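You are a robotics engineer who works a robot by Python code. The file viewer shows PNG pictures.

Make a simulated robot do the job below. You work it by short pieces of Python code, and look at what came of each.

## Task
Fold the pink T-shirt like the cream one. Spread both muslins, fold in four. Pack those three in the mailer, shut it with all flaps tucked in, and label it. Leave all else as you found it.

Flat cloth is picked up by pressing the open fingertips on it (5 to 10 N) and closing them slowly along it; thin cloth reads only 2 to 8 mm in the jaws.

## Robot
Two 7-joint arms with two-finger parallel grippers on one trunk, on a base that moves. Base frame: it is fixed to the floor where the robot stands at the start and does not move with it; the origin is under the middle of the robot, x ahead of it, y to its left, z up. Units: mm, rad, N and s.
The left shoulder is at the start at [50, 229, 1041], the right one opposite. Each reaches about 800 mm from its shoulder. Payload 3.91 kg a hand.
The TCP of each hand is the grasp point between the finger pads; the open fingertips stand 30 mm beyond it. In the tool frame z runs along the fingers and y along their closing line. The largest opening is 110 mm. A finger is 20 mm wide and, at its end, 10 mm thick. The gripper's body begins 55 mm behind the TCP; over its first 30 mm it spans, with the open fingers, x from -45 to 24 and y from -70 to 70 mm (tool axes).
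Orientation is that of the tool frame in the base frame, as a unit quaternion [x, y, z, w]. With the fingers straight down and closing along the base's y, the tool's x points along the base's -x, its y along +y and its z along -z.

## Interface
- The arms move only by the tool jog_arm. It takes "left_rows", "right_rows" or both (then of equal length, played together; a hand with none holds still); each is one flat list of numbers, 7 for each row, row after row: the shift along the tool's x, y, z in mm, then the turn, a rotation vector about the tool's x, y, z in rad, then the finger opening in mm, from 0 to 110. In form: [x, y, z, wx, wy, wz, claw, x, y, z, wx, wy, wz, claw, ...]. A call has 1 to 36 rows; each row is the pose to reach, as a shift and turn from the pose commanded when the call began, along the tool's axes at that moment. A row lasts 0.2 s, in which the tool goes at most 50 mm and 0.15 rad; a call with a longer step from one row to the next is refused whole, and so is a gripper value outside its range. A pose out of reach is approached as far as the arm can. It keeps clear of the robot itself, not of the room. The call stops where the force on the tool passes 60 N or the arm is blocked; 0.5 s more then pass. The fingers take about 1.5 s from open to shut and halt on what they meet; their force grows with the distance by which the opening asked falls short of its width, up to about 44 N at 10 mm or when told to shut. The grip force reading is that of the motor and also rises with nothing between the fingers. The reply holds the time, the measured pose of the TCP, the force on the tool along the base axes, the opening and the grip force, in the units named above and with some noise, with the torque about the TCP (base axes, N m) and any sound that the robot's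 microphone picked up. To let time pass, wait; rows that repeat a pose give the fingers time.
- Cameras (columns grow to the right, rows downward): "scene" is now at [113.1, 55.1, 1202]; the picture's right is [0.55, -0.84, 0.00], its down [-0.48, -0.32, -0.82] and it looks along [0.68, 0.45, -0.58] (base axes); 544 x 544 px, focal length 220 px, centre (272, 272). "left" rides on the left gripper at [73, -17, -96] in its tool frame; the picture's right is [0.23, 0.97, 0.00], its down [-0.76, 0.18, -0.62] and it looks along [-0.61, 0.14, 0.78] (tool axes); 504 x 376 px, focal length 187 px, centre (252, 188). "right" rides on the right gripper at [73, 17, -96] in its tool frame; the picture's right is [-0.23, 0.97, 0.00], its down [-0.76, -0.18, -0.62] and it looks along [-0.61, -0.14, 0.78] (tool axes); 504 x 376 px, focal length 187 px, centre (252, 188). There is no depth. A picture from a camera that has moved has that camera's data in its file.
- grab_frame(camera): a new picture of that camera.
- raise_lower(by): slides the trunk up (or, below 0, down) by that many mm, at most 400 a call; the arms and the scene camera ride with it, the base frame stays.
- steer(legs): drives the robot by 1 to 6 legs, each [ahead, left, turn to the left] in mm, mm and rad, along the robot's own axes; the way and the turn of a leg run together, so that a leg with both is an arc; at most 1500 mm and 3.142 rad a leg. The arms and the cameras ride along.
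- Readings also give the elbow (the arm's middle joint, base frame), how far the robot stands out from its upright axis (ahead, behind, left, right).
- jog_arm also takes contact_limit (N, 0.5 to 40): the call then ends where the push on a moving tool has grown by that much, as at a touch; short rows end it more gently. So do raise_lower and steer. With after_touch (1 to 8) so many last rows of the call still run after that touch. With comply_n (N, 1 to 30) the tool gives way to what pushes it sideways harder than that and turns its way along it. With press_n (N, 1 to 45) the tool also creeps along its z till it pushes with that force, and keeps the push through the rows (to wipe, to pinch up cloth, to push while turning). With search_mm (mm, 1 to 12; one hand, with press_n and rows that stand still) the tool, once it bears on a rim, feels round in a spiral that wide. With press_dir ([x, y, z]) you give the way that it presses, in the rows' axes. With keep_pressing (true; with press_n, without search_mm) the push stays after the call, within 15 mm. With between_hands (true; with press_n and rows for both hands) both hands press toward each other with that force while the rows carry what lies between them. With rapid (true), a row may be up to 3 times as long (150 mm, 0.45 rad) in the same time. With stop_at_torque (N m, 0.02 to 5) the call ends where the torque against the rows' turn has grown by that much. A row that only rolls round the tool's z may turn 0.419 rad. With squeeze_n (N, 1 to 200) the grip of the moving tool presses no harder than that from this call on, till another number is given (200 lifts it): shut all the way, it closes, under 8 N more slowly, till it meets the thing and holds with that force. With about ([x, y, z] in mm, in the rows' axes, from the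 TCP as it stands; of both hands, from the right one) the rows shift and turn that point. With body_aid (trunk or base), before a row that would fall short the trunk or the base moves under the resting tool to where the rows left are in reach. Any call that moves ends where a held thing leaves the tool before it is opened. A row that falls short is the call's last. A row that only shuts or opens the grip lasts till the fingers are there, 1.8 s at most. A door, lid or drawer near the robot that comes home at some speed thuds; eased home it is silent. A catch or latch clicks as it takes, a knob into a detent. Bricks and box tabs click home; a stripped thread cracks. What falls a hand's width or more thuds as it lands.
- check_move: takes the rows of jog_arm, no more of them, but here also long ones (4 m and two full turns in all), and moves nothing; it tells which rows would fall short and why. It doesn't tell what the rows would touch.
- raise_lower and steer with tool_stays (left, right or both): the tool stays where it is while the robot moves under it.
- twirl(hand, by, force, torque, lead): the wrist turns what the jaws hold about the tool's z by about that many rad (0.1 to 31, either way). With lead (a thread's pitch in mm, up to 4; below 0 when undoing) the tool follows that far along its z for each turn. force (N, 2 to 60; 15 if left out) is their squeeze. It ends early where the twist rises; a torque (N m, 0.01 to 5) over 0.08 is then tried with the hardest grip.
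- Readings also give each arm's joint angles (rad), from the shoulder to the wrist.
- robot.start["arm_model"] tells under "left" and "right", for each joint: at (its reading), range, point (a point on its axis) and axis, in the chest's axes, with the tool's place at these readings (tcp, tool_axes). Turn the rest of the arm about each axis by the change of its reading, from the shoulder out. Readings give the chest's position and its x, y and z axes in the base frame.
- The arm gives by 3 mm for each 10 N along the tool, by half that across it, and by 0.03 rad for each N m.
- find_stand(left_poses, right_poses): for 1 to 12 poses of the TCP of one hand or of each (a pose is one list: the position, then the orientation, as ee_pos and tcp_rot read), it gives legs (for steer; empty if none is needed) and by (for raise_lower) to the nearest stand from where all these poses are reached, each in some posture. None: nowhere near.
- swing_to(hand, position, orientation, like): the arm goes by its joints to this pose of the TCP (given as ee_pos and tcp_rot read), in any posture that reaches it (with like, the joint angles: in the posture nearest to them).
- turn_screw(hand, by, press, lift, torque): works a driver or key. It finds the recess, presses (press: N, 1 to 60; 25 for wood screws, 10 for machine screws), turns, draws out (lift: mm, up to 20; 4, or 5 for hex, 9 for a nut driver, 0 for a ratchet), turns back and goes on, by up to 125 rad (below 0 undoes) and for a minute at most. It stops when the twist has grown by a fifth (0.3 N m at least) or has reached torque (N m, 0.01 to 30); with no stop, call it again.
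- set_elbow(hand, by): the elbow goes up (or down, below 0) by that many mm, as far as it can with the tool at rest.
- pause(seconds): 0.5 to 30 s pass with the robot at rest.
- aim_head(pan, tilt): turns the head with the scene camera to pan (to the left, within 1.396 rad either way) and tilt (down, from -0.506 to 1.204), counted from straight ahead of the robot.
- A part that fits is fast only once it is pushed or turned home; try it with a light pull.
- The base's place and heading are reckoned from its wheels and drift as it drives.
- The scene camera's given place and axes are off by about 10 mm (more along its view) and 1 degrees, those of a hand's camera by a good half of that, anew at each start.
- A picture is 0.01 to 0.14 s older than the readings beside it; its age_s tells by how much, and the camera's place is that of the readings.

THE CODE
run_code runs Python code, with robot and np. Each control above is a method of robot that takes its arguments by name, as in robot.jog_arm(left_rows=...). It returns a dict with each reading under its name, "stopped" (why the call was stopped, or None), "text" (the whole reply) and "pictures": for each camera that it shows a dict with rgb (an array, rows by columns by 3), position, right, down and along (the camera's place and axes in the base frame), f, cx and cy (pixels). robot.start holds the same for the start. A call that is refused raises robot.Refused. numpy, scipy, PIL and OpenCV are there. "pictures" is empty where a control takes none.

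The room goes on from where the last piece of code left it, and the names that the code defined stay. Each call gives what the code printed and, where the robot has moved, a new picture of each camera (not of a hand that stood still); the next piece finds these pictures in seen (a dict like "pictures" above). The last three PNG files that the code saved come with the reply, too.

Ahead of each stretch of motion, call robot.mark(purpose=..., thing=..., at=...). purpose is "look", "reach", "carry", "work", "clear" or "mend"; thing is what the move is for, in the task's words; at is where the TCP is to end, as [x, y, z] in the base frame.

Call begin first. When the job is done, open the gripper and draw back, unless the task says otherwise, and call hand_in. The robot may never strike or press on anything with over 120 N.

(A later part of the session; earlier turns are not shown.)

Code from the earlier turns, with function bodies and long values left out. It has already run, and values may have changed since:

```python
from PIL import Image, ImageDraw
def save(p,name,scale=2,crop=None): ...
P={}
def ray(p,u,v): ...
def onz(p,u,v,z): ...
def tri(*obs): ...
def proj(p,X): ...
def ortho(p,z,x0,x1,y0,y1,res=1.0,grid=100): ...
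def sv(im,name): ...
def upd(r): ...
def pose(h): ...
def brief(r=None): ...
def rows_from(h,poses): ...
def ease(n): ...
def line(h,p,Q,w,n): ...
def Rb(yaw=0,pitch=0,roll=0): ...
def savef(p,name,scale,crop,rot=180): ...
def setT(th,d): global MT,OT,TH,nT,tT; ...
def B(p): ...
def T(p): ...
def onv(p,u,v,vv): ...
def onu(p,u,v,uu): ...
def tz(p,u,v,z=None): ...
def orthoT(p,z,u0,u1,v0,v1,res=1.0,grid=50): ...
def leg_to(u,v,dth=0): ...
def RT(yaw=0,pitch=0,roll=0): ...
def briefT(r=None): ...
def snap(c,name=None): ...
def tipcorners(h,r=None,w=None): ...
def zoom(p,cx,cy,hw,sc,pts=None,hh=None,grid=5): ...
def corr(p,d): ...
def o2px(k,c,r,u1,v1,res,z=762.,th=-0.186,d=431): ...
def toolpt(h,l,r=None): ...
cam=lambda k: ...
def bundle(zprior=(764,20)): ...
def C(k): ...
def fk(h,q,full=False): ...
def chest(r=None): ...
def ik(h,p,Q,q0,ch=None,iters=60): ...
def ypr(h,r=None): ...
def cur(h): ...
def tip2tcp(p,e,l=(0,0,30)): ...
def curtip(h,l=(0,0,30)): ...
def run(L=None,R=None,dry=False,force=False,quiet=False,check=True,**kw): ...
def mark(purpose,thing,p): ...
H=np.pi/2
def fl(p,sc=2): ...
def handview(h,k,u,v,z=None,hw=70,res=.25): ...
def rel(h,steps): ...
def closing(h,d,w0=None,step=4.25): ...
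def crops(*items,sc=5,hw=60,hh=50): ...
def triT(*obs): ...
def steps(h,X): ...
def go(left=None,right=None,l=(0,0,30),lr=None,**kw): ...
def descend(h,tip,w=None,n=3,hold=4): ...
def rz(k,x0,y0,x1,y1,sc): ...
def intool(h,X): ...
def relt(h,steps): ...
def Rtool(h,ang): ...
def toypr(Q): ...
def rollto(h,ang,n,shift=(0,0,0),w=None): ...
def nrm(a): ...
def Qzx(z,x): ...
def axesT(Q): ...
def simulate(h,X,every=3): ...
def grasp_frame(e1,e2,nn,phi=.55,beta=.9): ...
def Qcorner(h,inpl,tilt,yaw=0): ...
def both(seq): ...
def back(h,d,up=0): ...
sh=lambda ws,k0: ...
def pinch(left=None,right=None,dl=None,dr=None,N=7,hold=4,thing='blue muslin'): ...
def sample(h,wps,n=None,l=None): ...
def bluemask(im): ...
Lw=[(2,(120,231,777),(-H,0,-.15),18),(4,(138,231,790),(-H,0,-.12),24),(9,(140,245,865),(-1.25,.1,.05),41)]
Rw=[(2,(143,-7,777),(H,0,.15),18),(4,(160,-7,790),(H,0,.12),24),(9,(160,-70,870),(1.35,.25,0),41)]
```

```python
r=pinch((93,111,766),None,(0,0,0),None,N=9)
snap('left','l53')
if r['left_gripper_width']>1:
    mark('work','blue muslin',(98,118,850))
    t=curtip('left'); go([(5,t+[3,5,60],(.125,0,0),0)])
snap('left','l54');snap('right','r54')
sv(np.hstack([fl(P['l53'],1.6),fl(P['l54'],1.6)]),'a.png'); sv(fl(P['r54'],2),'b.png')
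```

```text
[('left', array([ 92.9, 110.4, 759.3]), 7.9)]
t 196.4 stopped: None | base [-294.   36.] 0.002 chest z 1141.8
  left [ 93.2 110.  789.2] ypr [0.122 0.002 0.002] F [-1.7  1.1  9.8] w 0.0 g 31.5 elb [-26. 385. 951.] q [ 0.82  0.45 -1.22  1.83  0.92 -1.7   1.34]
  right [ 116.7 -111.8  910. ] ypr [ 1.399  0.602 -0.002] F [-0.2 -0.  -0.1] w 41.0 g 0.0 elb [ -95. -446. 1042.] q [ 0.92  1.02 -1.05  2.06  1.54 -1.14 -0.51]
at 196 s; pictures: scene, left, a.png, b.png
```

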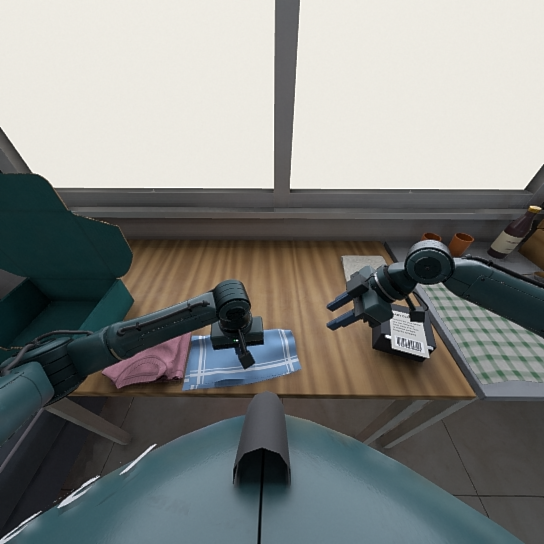

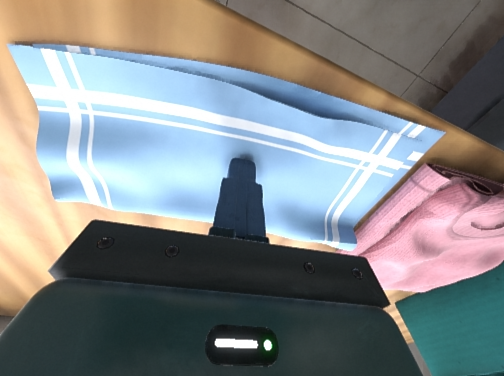

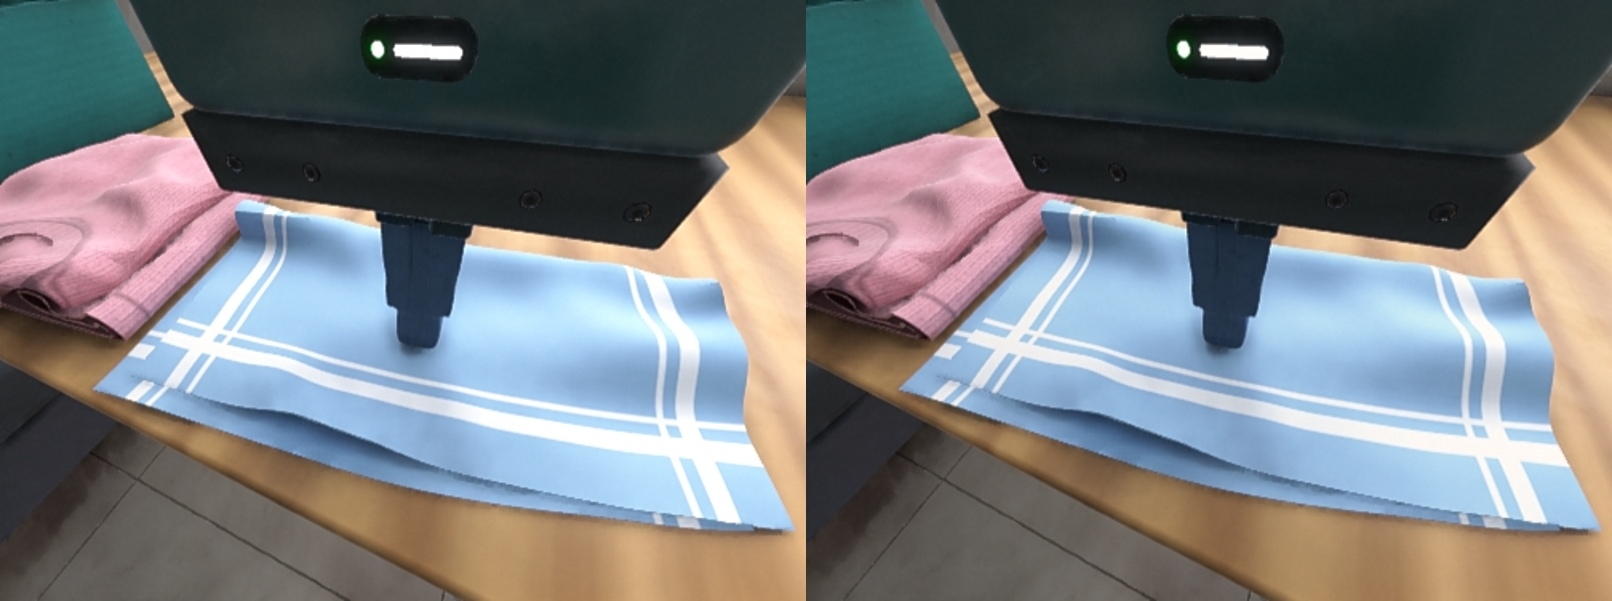

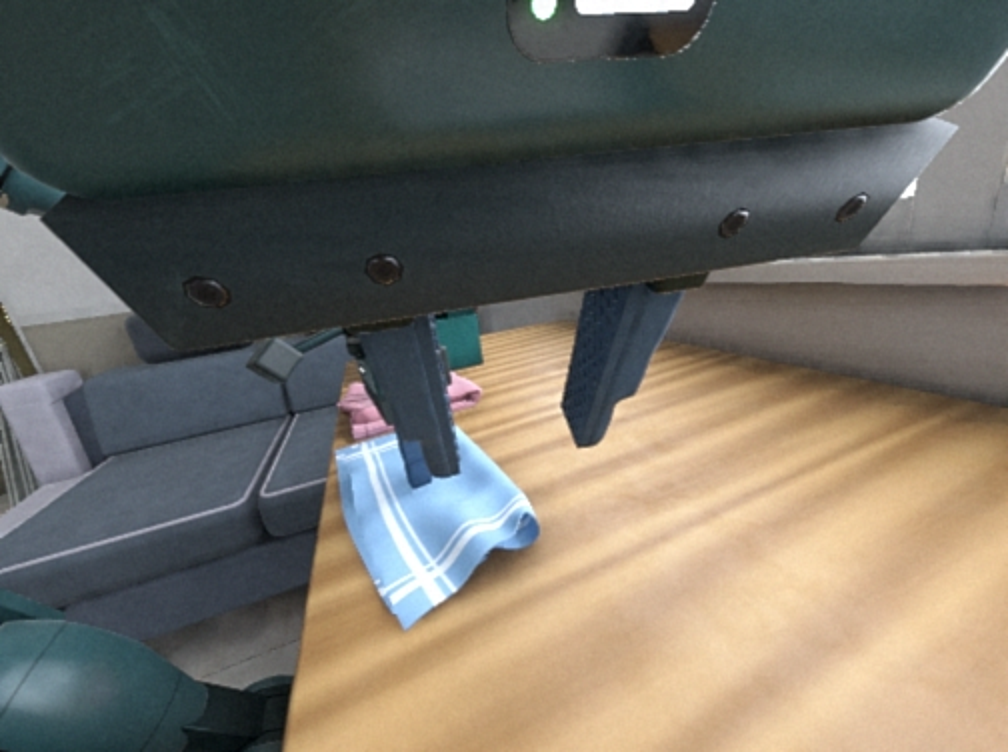

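```python
mark('mend','blue muslin',(86,109,790))
go([(2,(91,110,772),(.125,0,0),0),(6,(86,109,772),(.125,0,0),78)],quiet=True)
run(descend('left',(86,109,763),hold=4),press_n=7)
# close in two parts so that I can see whether the cloth arches
p0=[((0.8*k,0,0),78-5*k) for k in range(1,7)]
r=run(rel('left',p0),press_n=7)
snap('left','l55'); sv(fl(P['l55'],2),'a.png')
```

```text
t 199.8 stopped: None | base [-294.   36.] 0.002 chest z 1141.8
  left [ 85.7 108.2 789.5] ypr [ 0.132 -0.002 -0.002] F [-1.2  0.4  7.7] w 78.3 g 0.0 elb [-28. 385. 948.] q [ 0.81  0.45 -1.22  1.86  0.91 -1.71  1.36]
  right [ 116.9 -111.8  909.9] ypr [ 1.399  0.602 -0.002] F [-0.5 -0.2 -0.2] w 41.0 g 0.0 elb [ -95. -446. 1041.] q [ 0.92  1.02 -1.05  2.06  1.54 -1.14 -0.51]
t 207.0 stopped: None | base [-294.   36.] 0.002 chest z 1141.9
  left [ 90.1 109.2 789.4] ypr [ 0.126 -0.006 -0.   ] F [-1.9  0.3  7.3] w 48.1 g 0.7 elb [-27. 384. 949.] q [ 0.81  0.45 -1.21  1.84  0.92 -1.71  1.34]
  right [ 116.8 -111.9  910. ] ypr [ 1.399  0.602 -0.002] F [-0.4 -0.2  0. ] w 41.0 g 0.1 elb [ -94. -446. 1042.] q [ 0.92  1.02 -1.05  2.06  1.54 -1.14 -0.51]
at 207 s; pictures: scene, left, a.png
```

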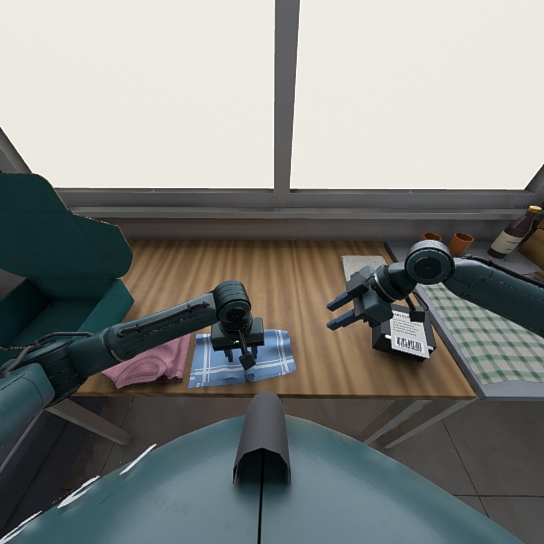

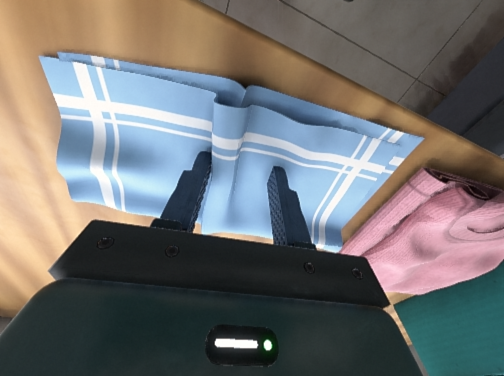

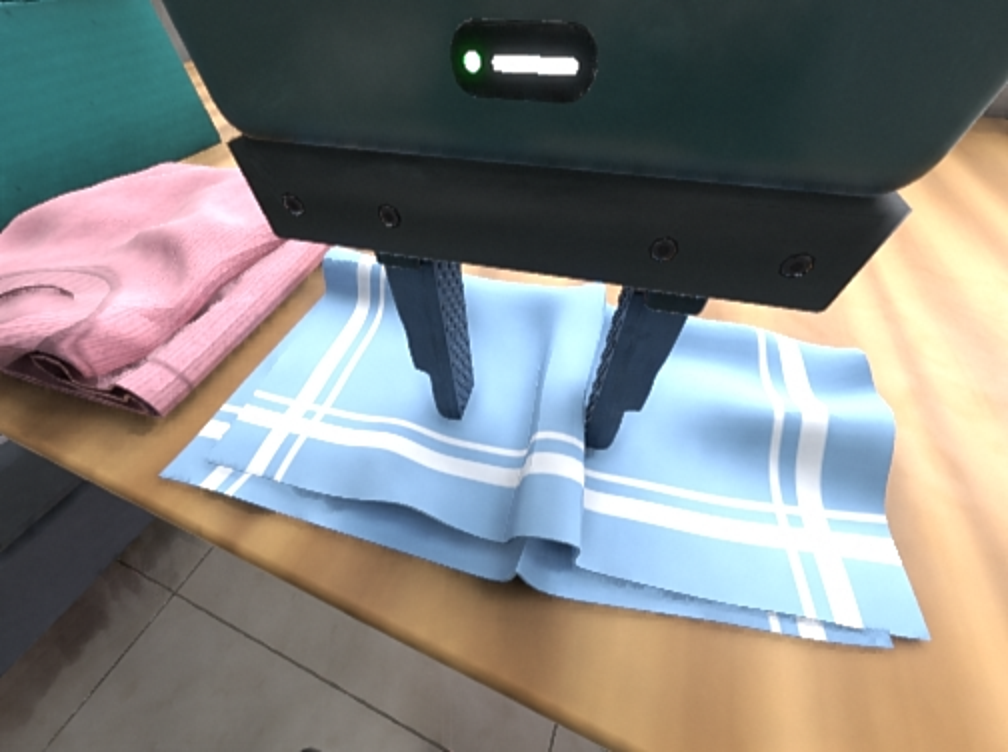

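```python
r=run(rel('left',[((1.4*k,0,0),max(0,48-6*k)) for k in range(1,9)]+[((1.4*8,0,0),0)]),press_n=7)
snap('left','l56')
if r['left_gripper_width']>1:
    mark('work','blue muslin',(125,150,925))
    t=curtip('left'); go([(4,t+[3,5,60],(.1,0,0),0),(8,(112,130,885),(-.3,0,0),0),(17,(130,165,893),(-H,0,0),0)])
snap('left','l57');snap('right','r57');snap('scene','s57')
sv(np.hstack([fl(P['l56'],1.6),fl(P['l57'],1.6)]),'a.png'); sv(np.hstack([rz('r57',190,100,330,230,6),rz('s57',150,280,290,410,6)]),'b.png')
```

```text
t 209.2 stopped: None | base [-294.   36.] 0.002 chest z 1141.8
  left [101.4 108.3 789.3] ypr [ 0.124 -0.006 -0.006] F [-2.3 -1.2  6.9] w 3.2 g 26.5 elb [-25. 381. 951.] q [ 0.82  0.44 -1.2   1.8   0.93 -1.7   1.31]
  right [ 116.8 -111.9  910. ] ypr [ 1.399  0.602 -0.002] F [-0.4 -0.2  0.1] w 41.0 g 0.0 elb [ -94. -446. 1042.] q [ 0.92  1.02 -1.05  2.06  1.54 -1.14 -0.51]
t 214.0 stopped: None | base [-294.   36.] 0.002 chest z 1141.0
  left [130.  165.4 920.5] ypr [-1.563 -0.003 -0.   ] F [-0.1 -0.3 -0.3] w 2.9 g 44.5 elb [  10.  438. 1077.] q [ 1.31  0.65 -1.35  1.91  1.39 -1.7  -0.34]
  right [ 117.2 -111.8  909.8] ypr [ 1.398  0.603 -0.   ] F [-0.3 -0.5  0.4] w 41.0 g 0.0 elb [ -94. -448. 1041.] q [ 0.92  1.02 -1.05  2.06  1.54 -1.14 -0.51]
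at 214 s; pictures: scene, left, a.png, b.png
```

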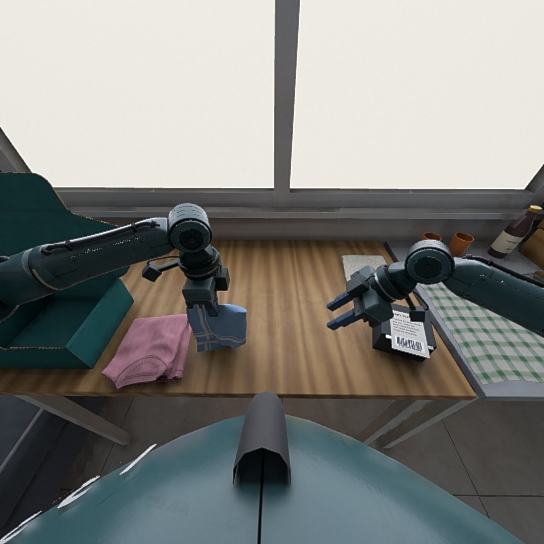

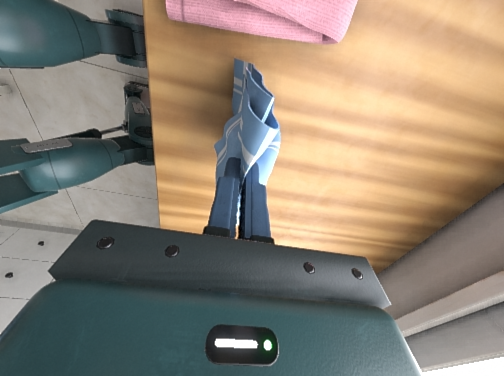

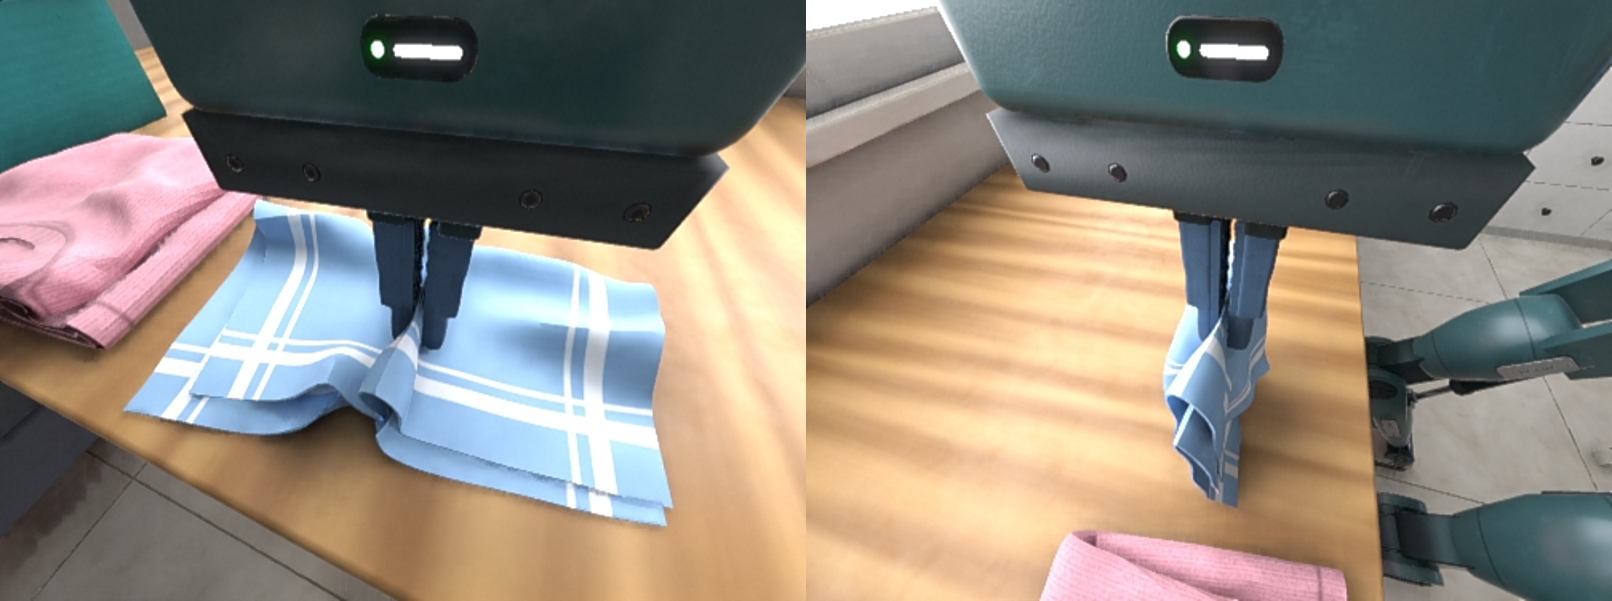

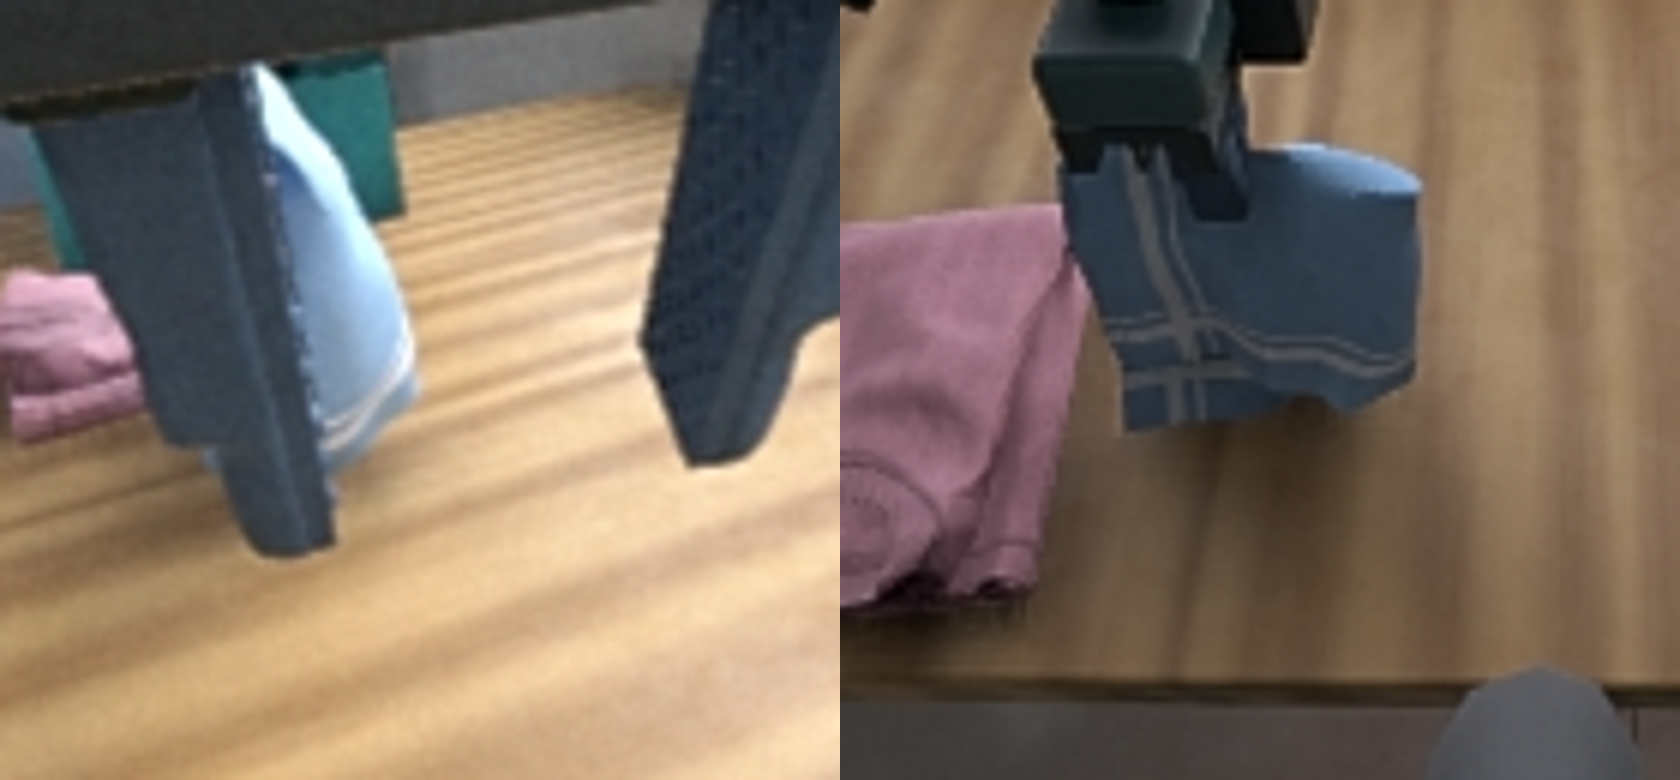

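```python
briefT()
snap('scene','s200'); snap('left','l200'); snap('right','r200')
sv(fl(P['s200'],2),'a.png')
sv(fl(P['r200'],2),'b.png')
sv(fl(P['l200'],2),'c.png')
import inspect
```

```text
t 214.0 stopped: None | base [-294.   36.] 0.002 chest z 1141.0
  left [130.  165.4 920.5] ypr [-1.563 -0.003 -0.   ] F [-0.1 -0.3 -0.3] w 2.9 g 44.5 elb [  10.  438. 1077.] q [ 1.31  0.65 -1.35  1.91  1.39 -1.7  -0.34]
  right [ 117.2 -111.8  909.8] ypr [ 1.398  0.603 -0.   ] F [-0.3 -0.5  0.4] w 41.0 g 0.0 elb [ -94. -448. 1041.] q [ 0.92  1.02 -1.05  2.06  1.54 -1.14 -0.51]
at 214 s; pictures: a.png, b.png, c.png
```

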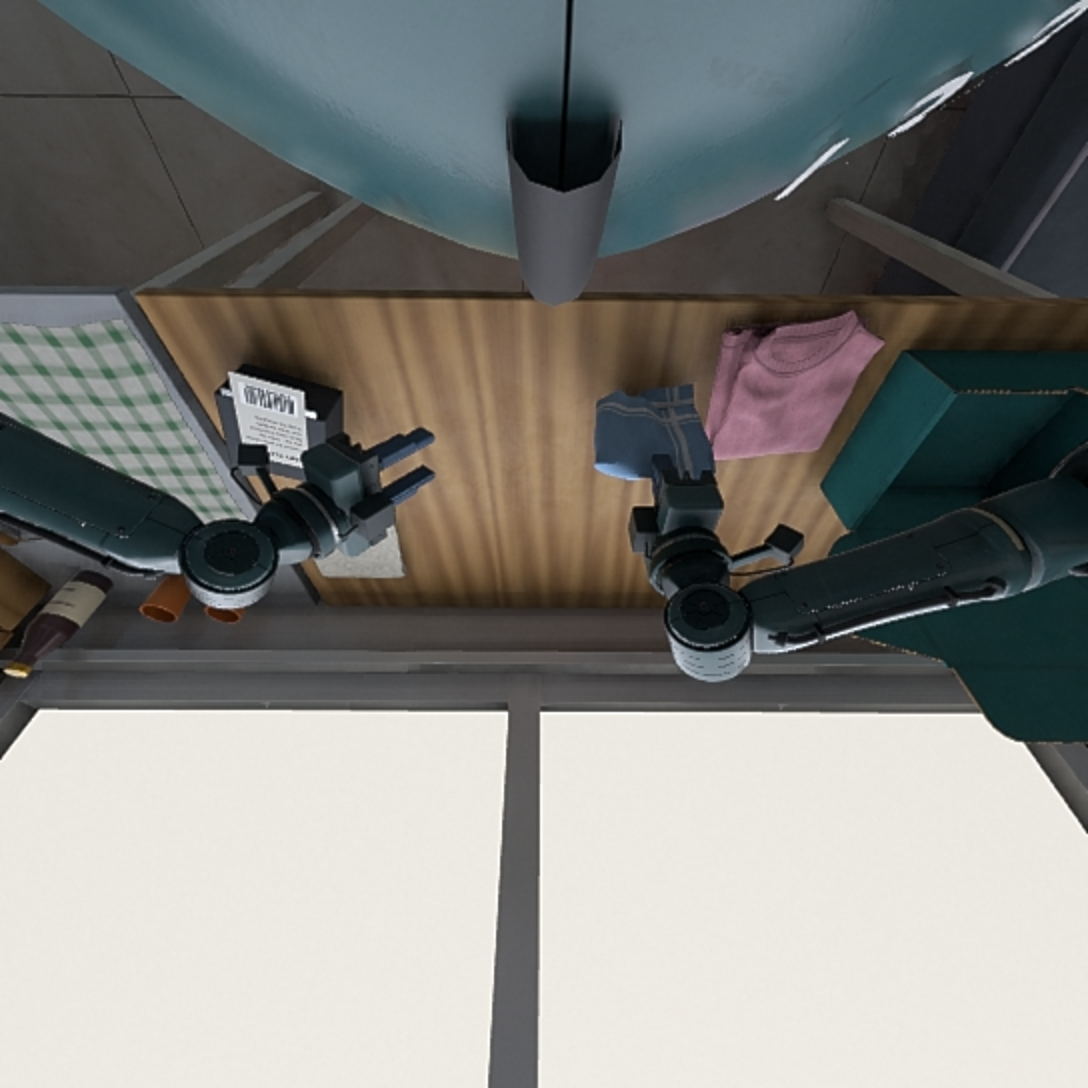

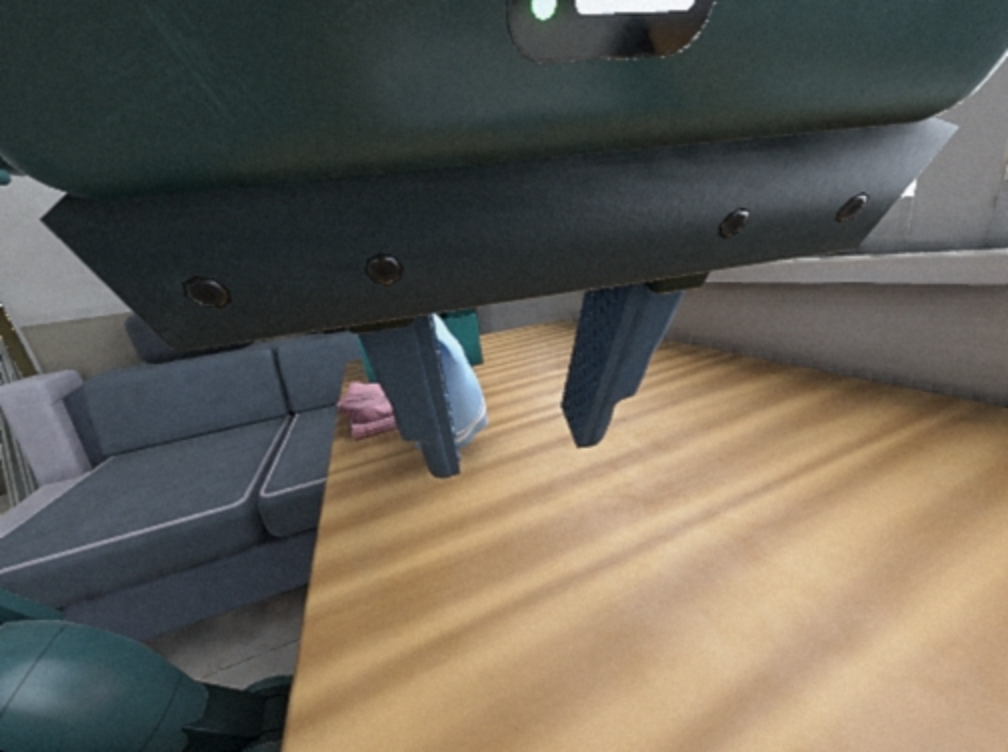

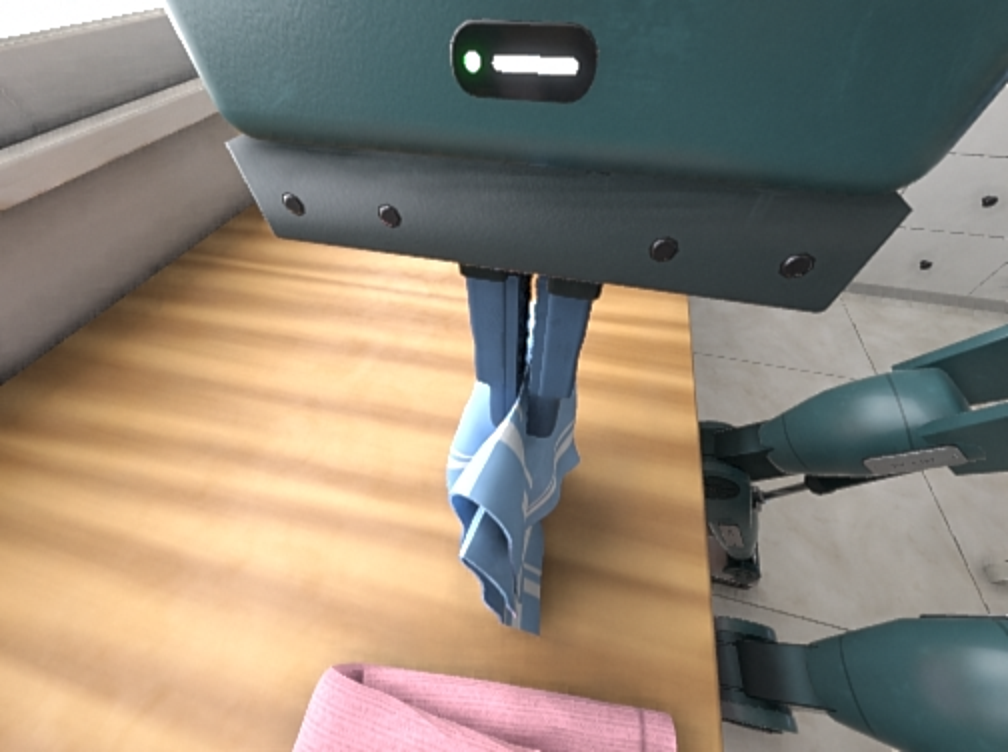

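```python
print(list(P.keys()))
p=robot.start['pictures']
sv(np.array(Image.fromarray(p['scene']['rgb']).resize((1632,1632),Image.BICUBIC)),'a.png')
sv(np.hstack([fl(p['left'],2),fl(p['right'],2)]),'b.png')
for k in P:
    if k[0]=='s': print(k,T(np.array(P[k]['position'])).round(0),(np.array(P[k]['along'])@MT).round(2))
```

```text
['s0', 's1', 'r0', 'l0', 's2', 'r2', 's3', 'l3', 'r3', 's4', 'l4', 'r4', 'l5', 'r5', 's6', 'l6', 'r6', 's7', 'l7', 'r7', 's8', 'l8', 'r8', 's9', 'l9', 'r9', 's10', 'l10', 'r10', 's11', 'l11', 'r11', 's12', 'l12', 'r12', 's13', 'l13', 'r13', 'l14', 'r14', 's15', 'l15', 'r15', 's16', 'l16', 'r16', 's17', 'l17', 'r17', 'l18', 'r18', 'r19', 'r20', 's21', 'l21', 'r21', 's22', 'l22', 'r22', 's23', 'l23', 'r23', 's24', 's25', 'l25', 'r25', 's26', 'l26', 's27', 'r27', 'l28', 's28', 'l29', 'r29', 'l30', 'l31', 'r31', 'l32', 'r32', 's32', 'l33', 'r33', 's33', 'l34', 'r34', 's34', 'l35', 'r35', 's35', 'l36', 'r36', 's36', 'l37', 'r37', 's37', 'l38', 'r38', 's38', 's39', 'l40', 'r40', 's40', 'l41', 'r41', 'l42', 'r42', 'l43', 'r43', 's43', 'l44', 'r44', 's44', 's45', 'l45', 'r45', 'l46', 'r46', 'l47', 'r47', 'l48', 'r48', 's48', 's49', 'l49', 'r49', 's50', 'l50', 'r50', 's51', 'l51', 'r51', 'l52', 'l53', 'l54', 'r54', 'l55', 'l56', 'l57', 'r57', 's57', 's200', 'l200', 'r200']
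s0 [-330.   75. 1202.] [ 0.59  0.57 -0.58]
s1 [-312.  -34. 1199.] [ 0.73 -0.32 -0.6 ]
s2 [-312.  -34. 1198.] [ 0.73 -0.32 -0.6 ]
s3 [-103.  168. 1179.] [ 0.66 -0.   -0.75]
s4 [-103.  168. 1178.] [ 0.66 -0.   -0.75]
s6 [-103.  168. 1178.] [ 0.66 -0.   -0.75]
s7 [-103.  168. 1180.] [ 0.66 -0.   -0.75]
s8 [-103.  168. 1179.] [ 0.66 -0.   -0.75]
s9 [-103.  168. 1179.] [ 0.66 -0.   -0.75]
s10 [-103.  168. 1178.] [ 0.66 -0.   -0.75]
s11 [-103.  168. 1180.] [ 0.66 -0.   -0.75]
s12 [-103.  168. 1178.] [ 0.66 -0.   -0.75]
s13 [-103.  168. 1179.] [ 0.66 -0.   -0.75]
s15 [-103.  168. 1179.] [ 0.66 -0.   -0.75]
s16 [-103.  168. 1181.] [ 0.66 -0.   -0.75]
s17 [-103.  168. 1178.] [ 0.66 -0.   -0.75]
s21 [-103.  168. 1180.] [ 0.66 -0.   -0.75]
s22 [-174.  169. 1182.] [ 0.66 -0.   -0.75]
s23 [-174.  169. 1181.] [ 0.66 -0.   -0.75]
s24 [-229.   67. 1236.] [ 0.3  -0.91 -0.3 ]
s25 [-168.  169. 1190.] [ 0.73 -0.   -0.68]
s26 [-168.  168. 1190.] [ 0.73 -0.   -0.68]
s27 [-168.   37. 1189.] [ 0.73 -0.   -0.68]
s28 [-168.   37. 1189.] [ 0.73 -0.   -0.68]
s32 [-168.   37. 1189.] [ 0.73 -0.   -0.68]
s33 [-168.   37. 1189.] [ 0.73 -0.   -0.68]
s34 [-168.   37. 1189.] [ 0.73 -0.   -0.68]
s35 [-168.   37. 1289.] [ 0.73 -0.   -0.68]
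s36 [-168.   37. 1289.] [ 0.73 -0.   -0.68]
s37 [-168.   37. 1290.] [ 0.73 -0.   -0.68]
s38 [-168.   37. 1289.] [ 0.73 -0.   -0.68]
s39 [-167.   37. 1288.] [ 0.73 -0.   -0.68]
s40 [-168.   37. 1288.] [ 0.73 -0.   -0.68]
s43 [-169.   37. 1289.] [ 0.73 -0.   -0.68]
s44 [-168.   37. 1289.] [ 0.73 -0.   -0.68]
s45 [-168.   37. 1288.] [ 0.73 -0.   -0.68]
s48 [-168.   37. 1288.] [ 0.73 -0.   -0.68]
s49 [-168.   37. 1288.] [ 0.73 -0.   -0.68]
s50 [-168.   37. 1288.] [ 0.73 -0.   -0.68]
s51 [-167.   37. 1289.] [ 0.73 -0.   -0.68]
s57 [-168.   37. 1289.] [ 0.73 -0.   -0.68]
s200 [-168.   37. 1289.] [ 0.73 -0.   -0.68]
at 214 s; pictures: a.png
```

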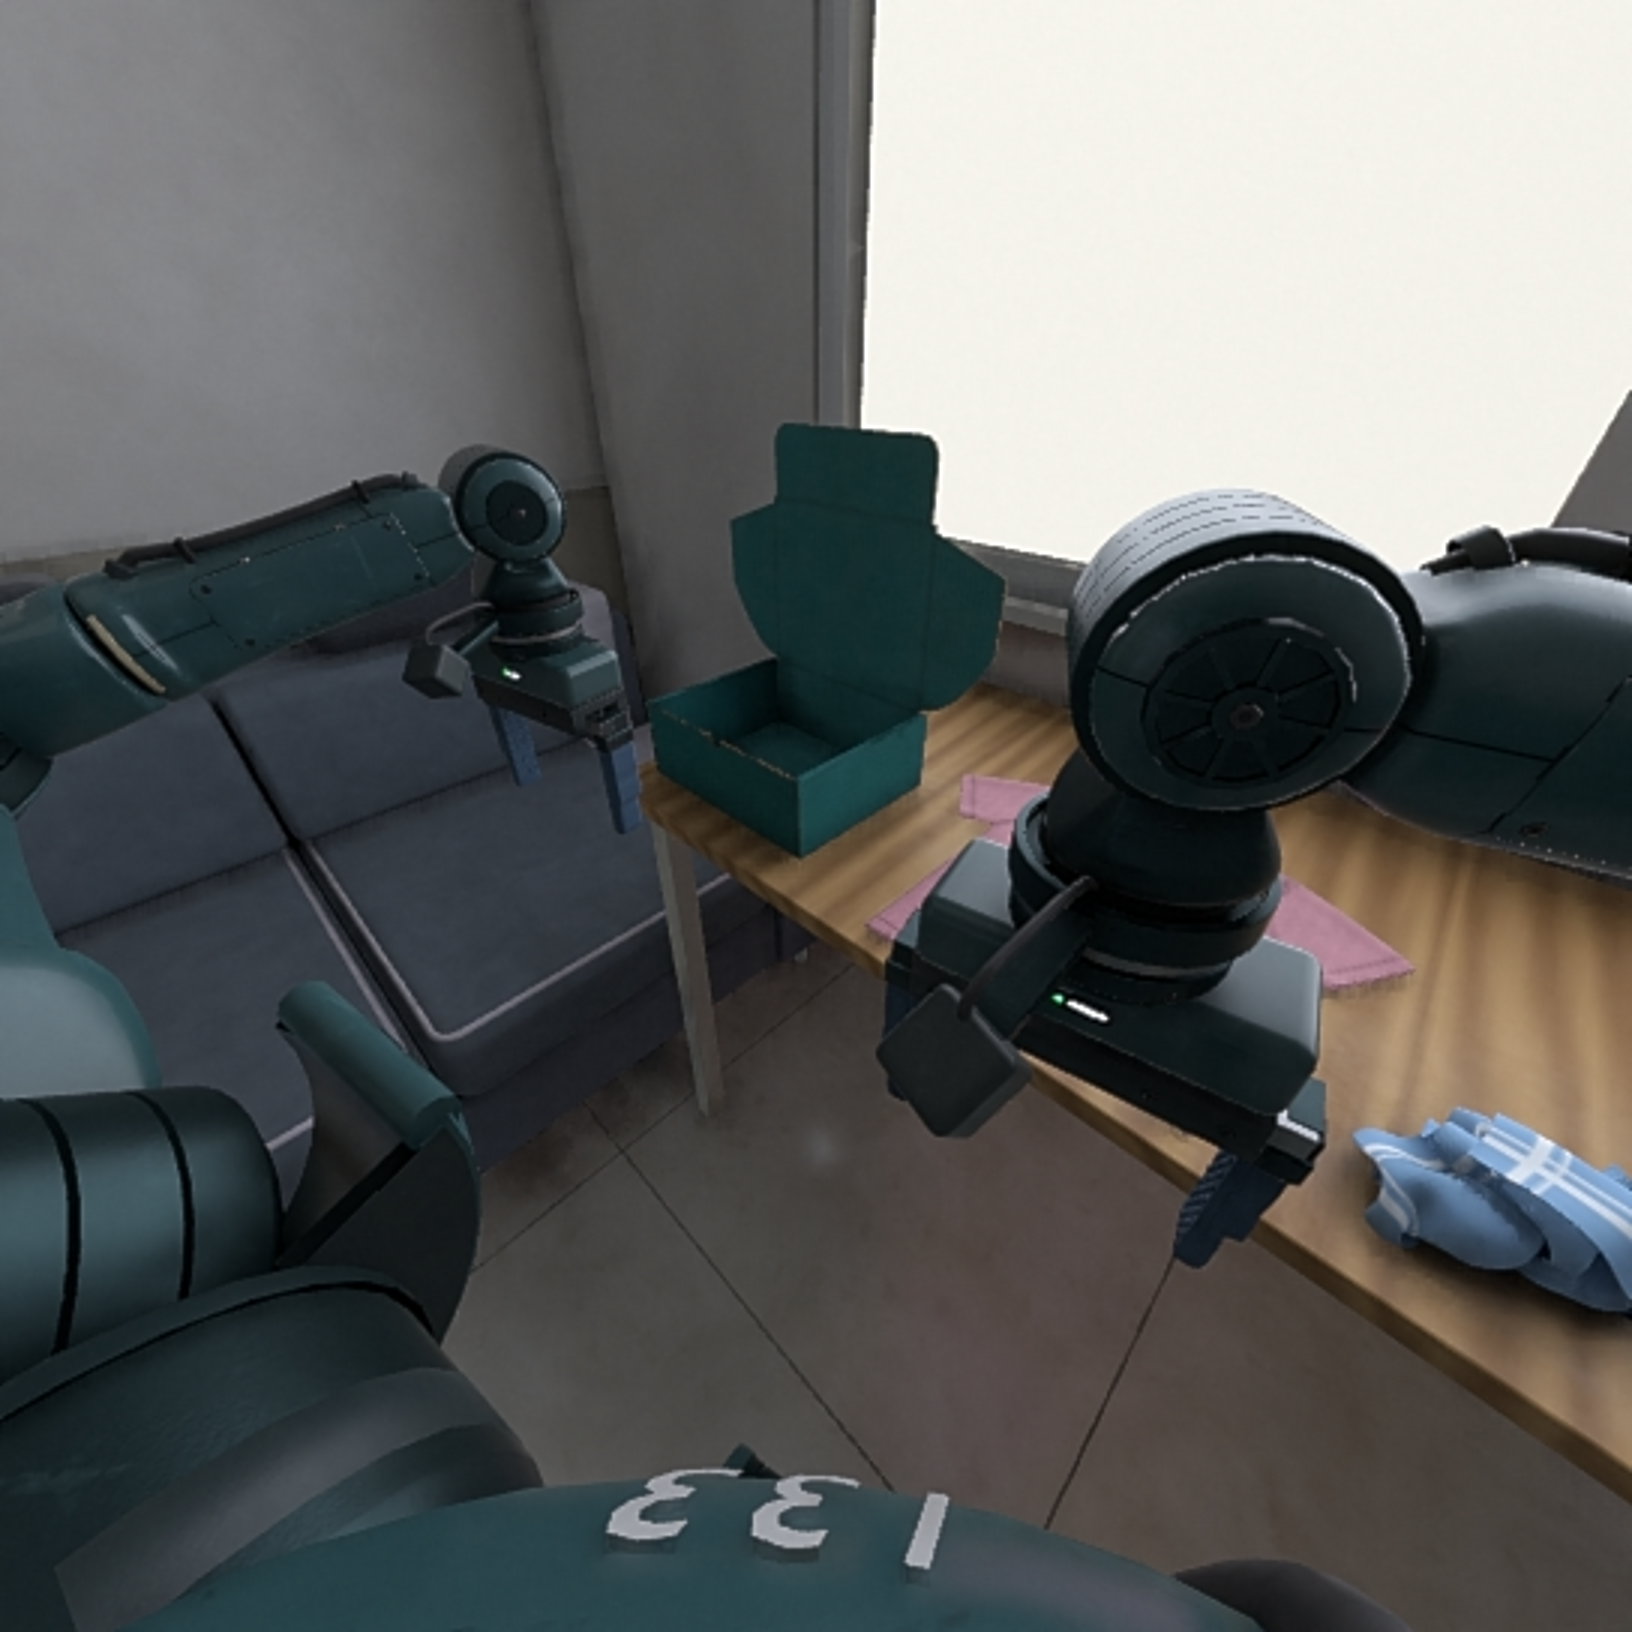

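```python
sv(np.array(Image.fromarray(P['s24']['rgb']).resize((1632,1632),Image.BICUBIC)),'c.png')
sv(np.array(Image.fromarray(P['s1']['rgb']).resize((1632,1632),Image.BICUBIC)),'d.png')
```

```text
at 214 s; pictures: c.png, d.png
```

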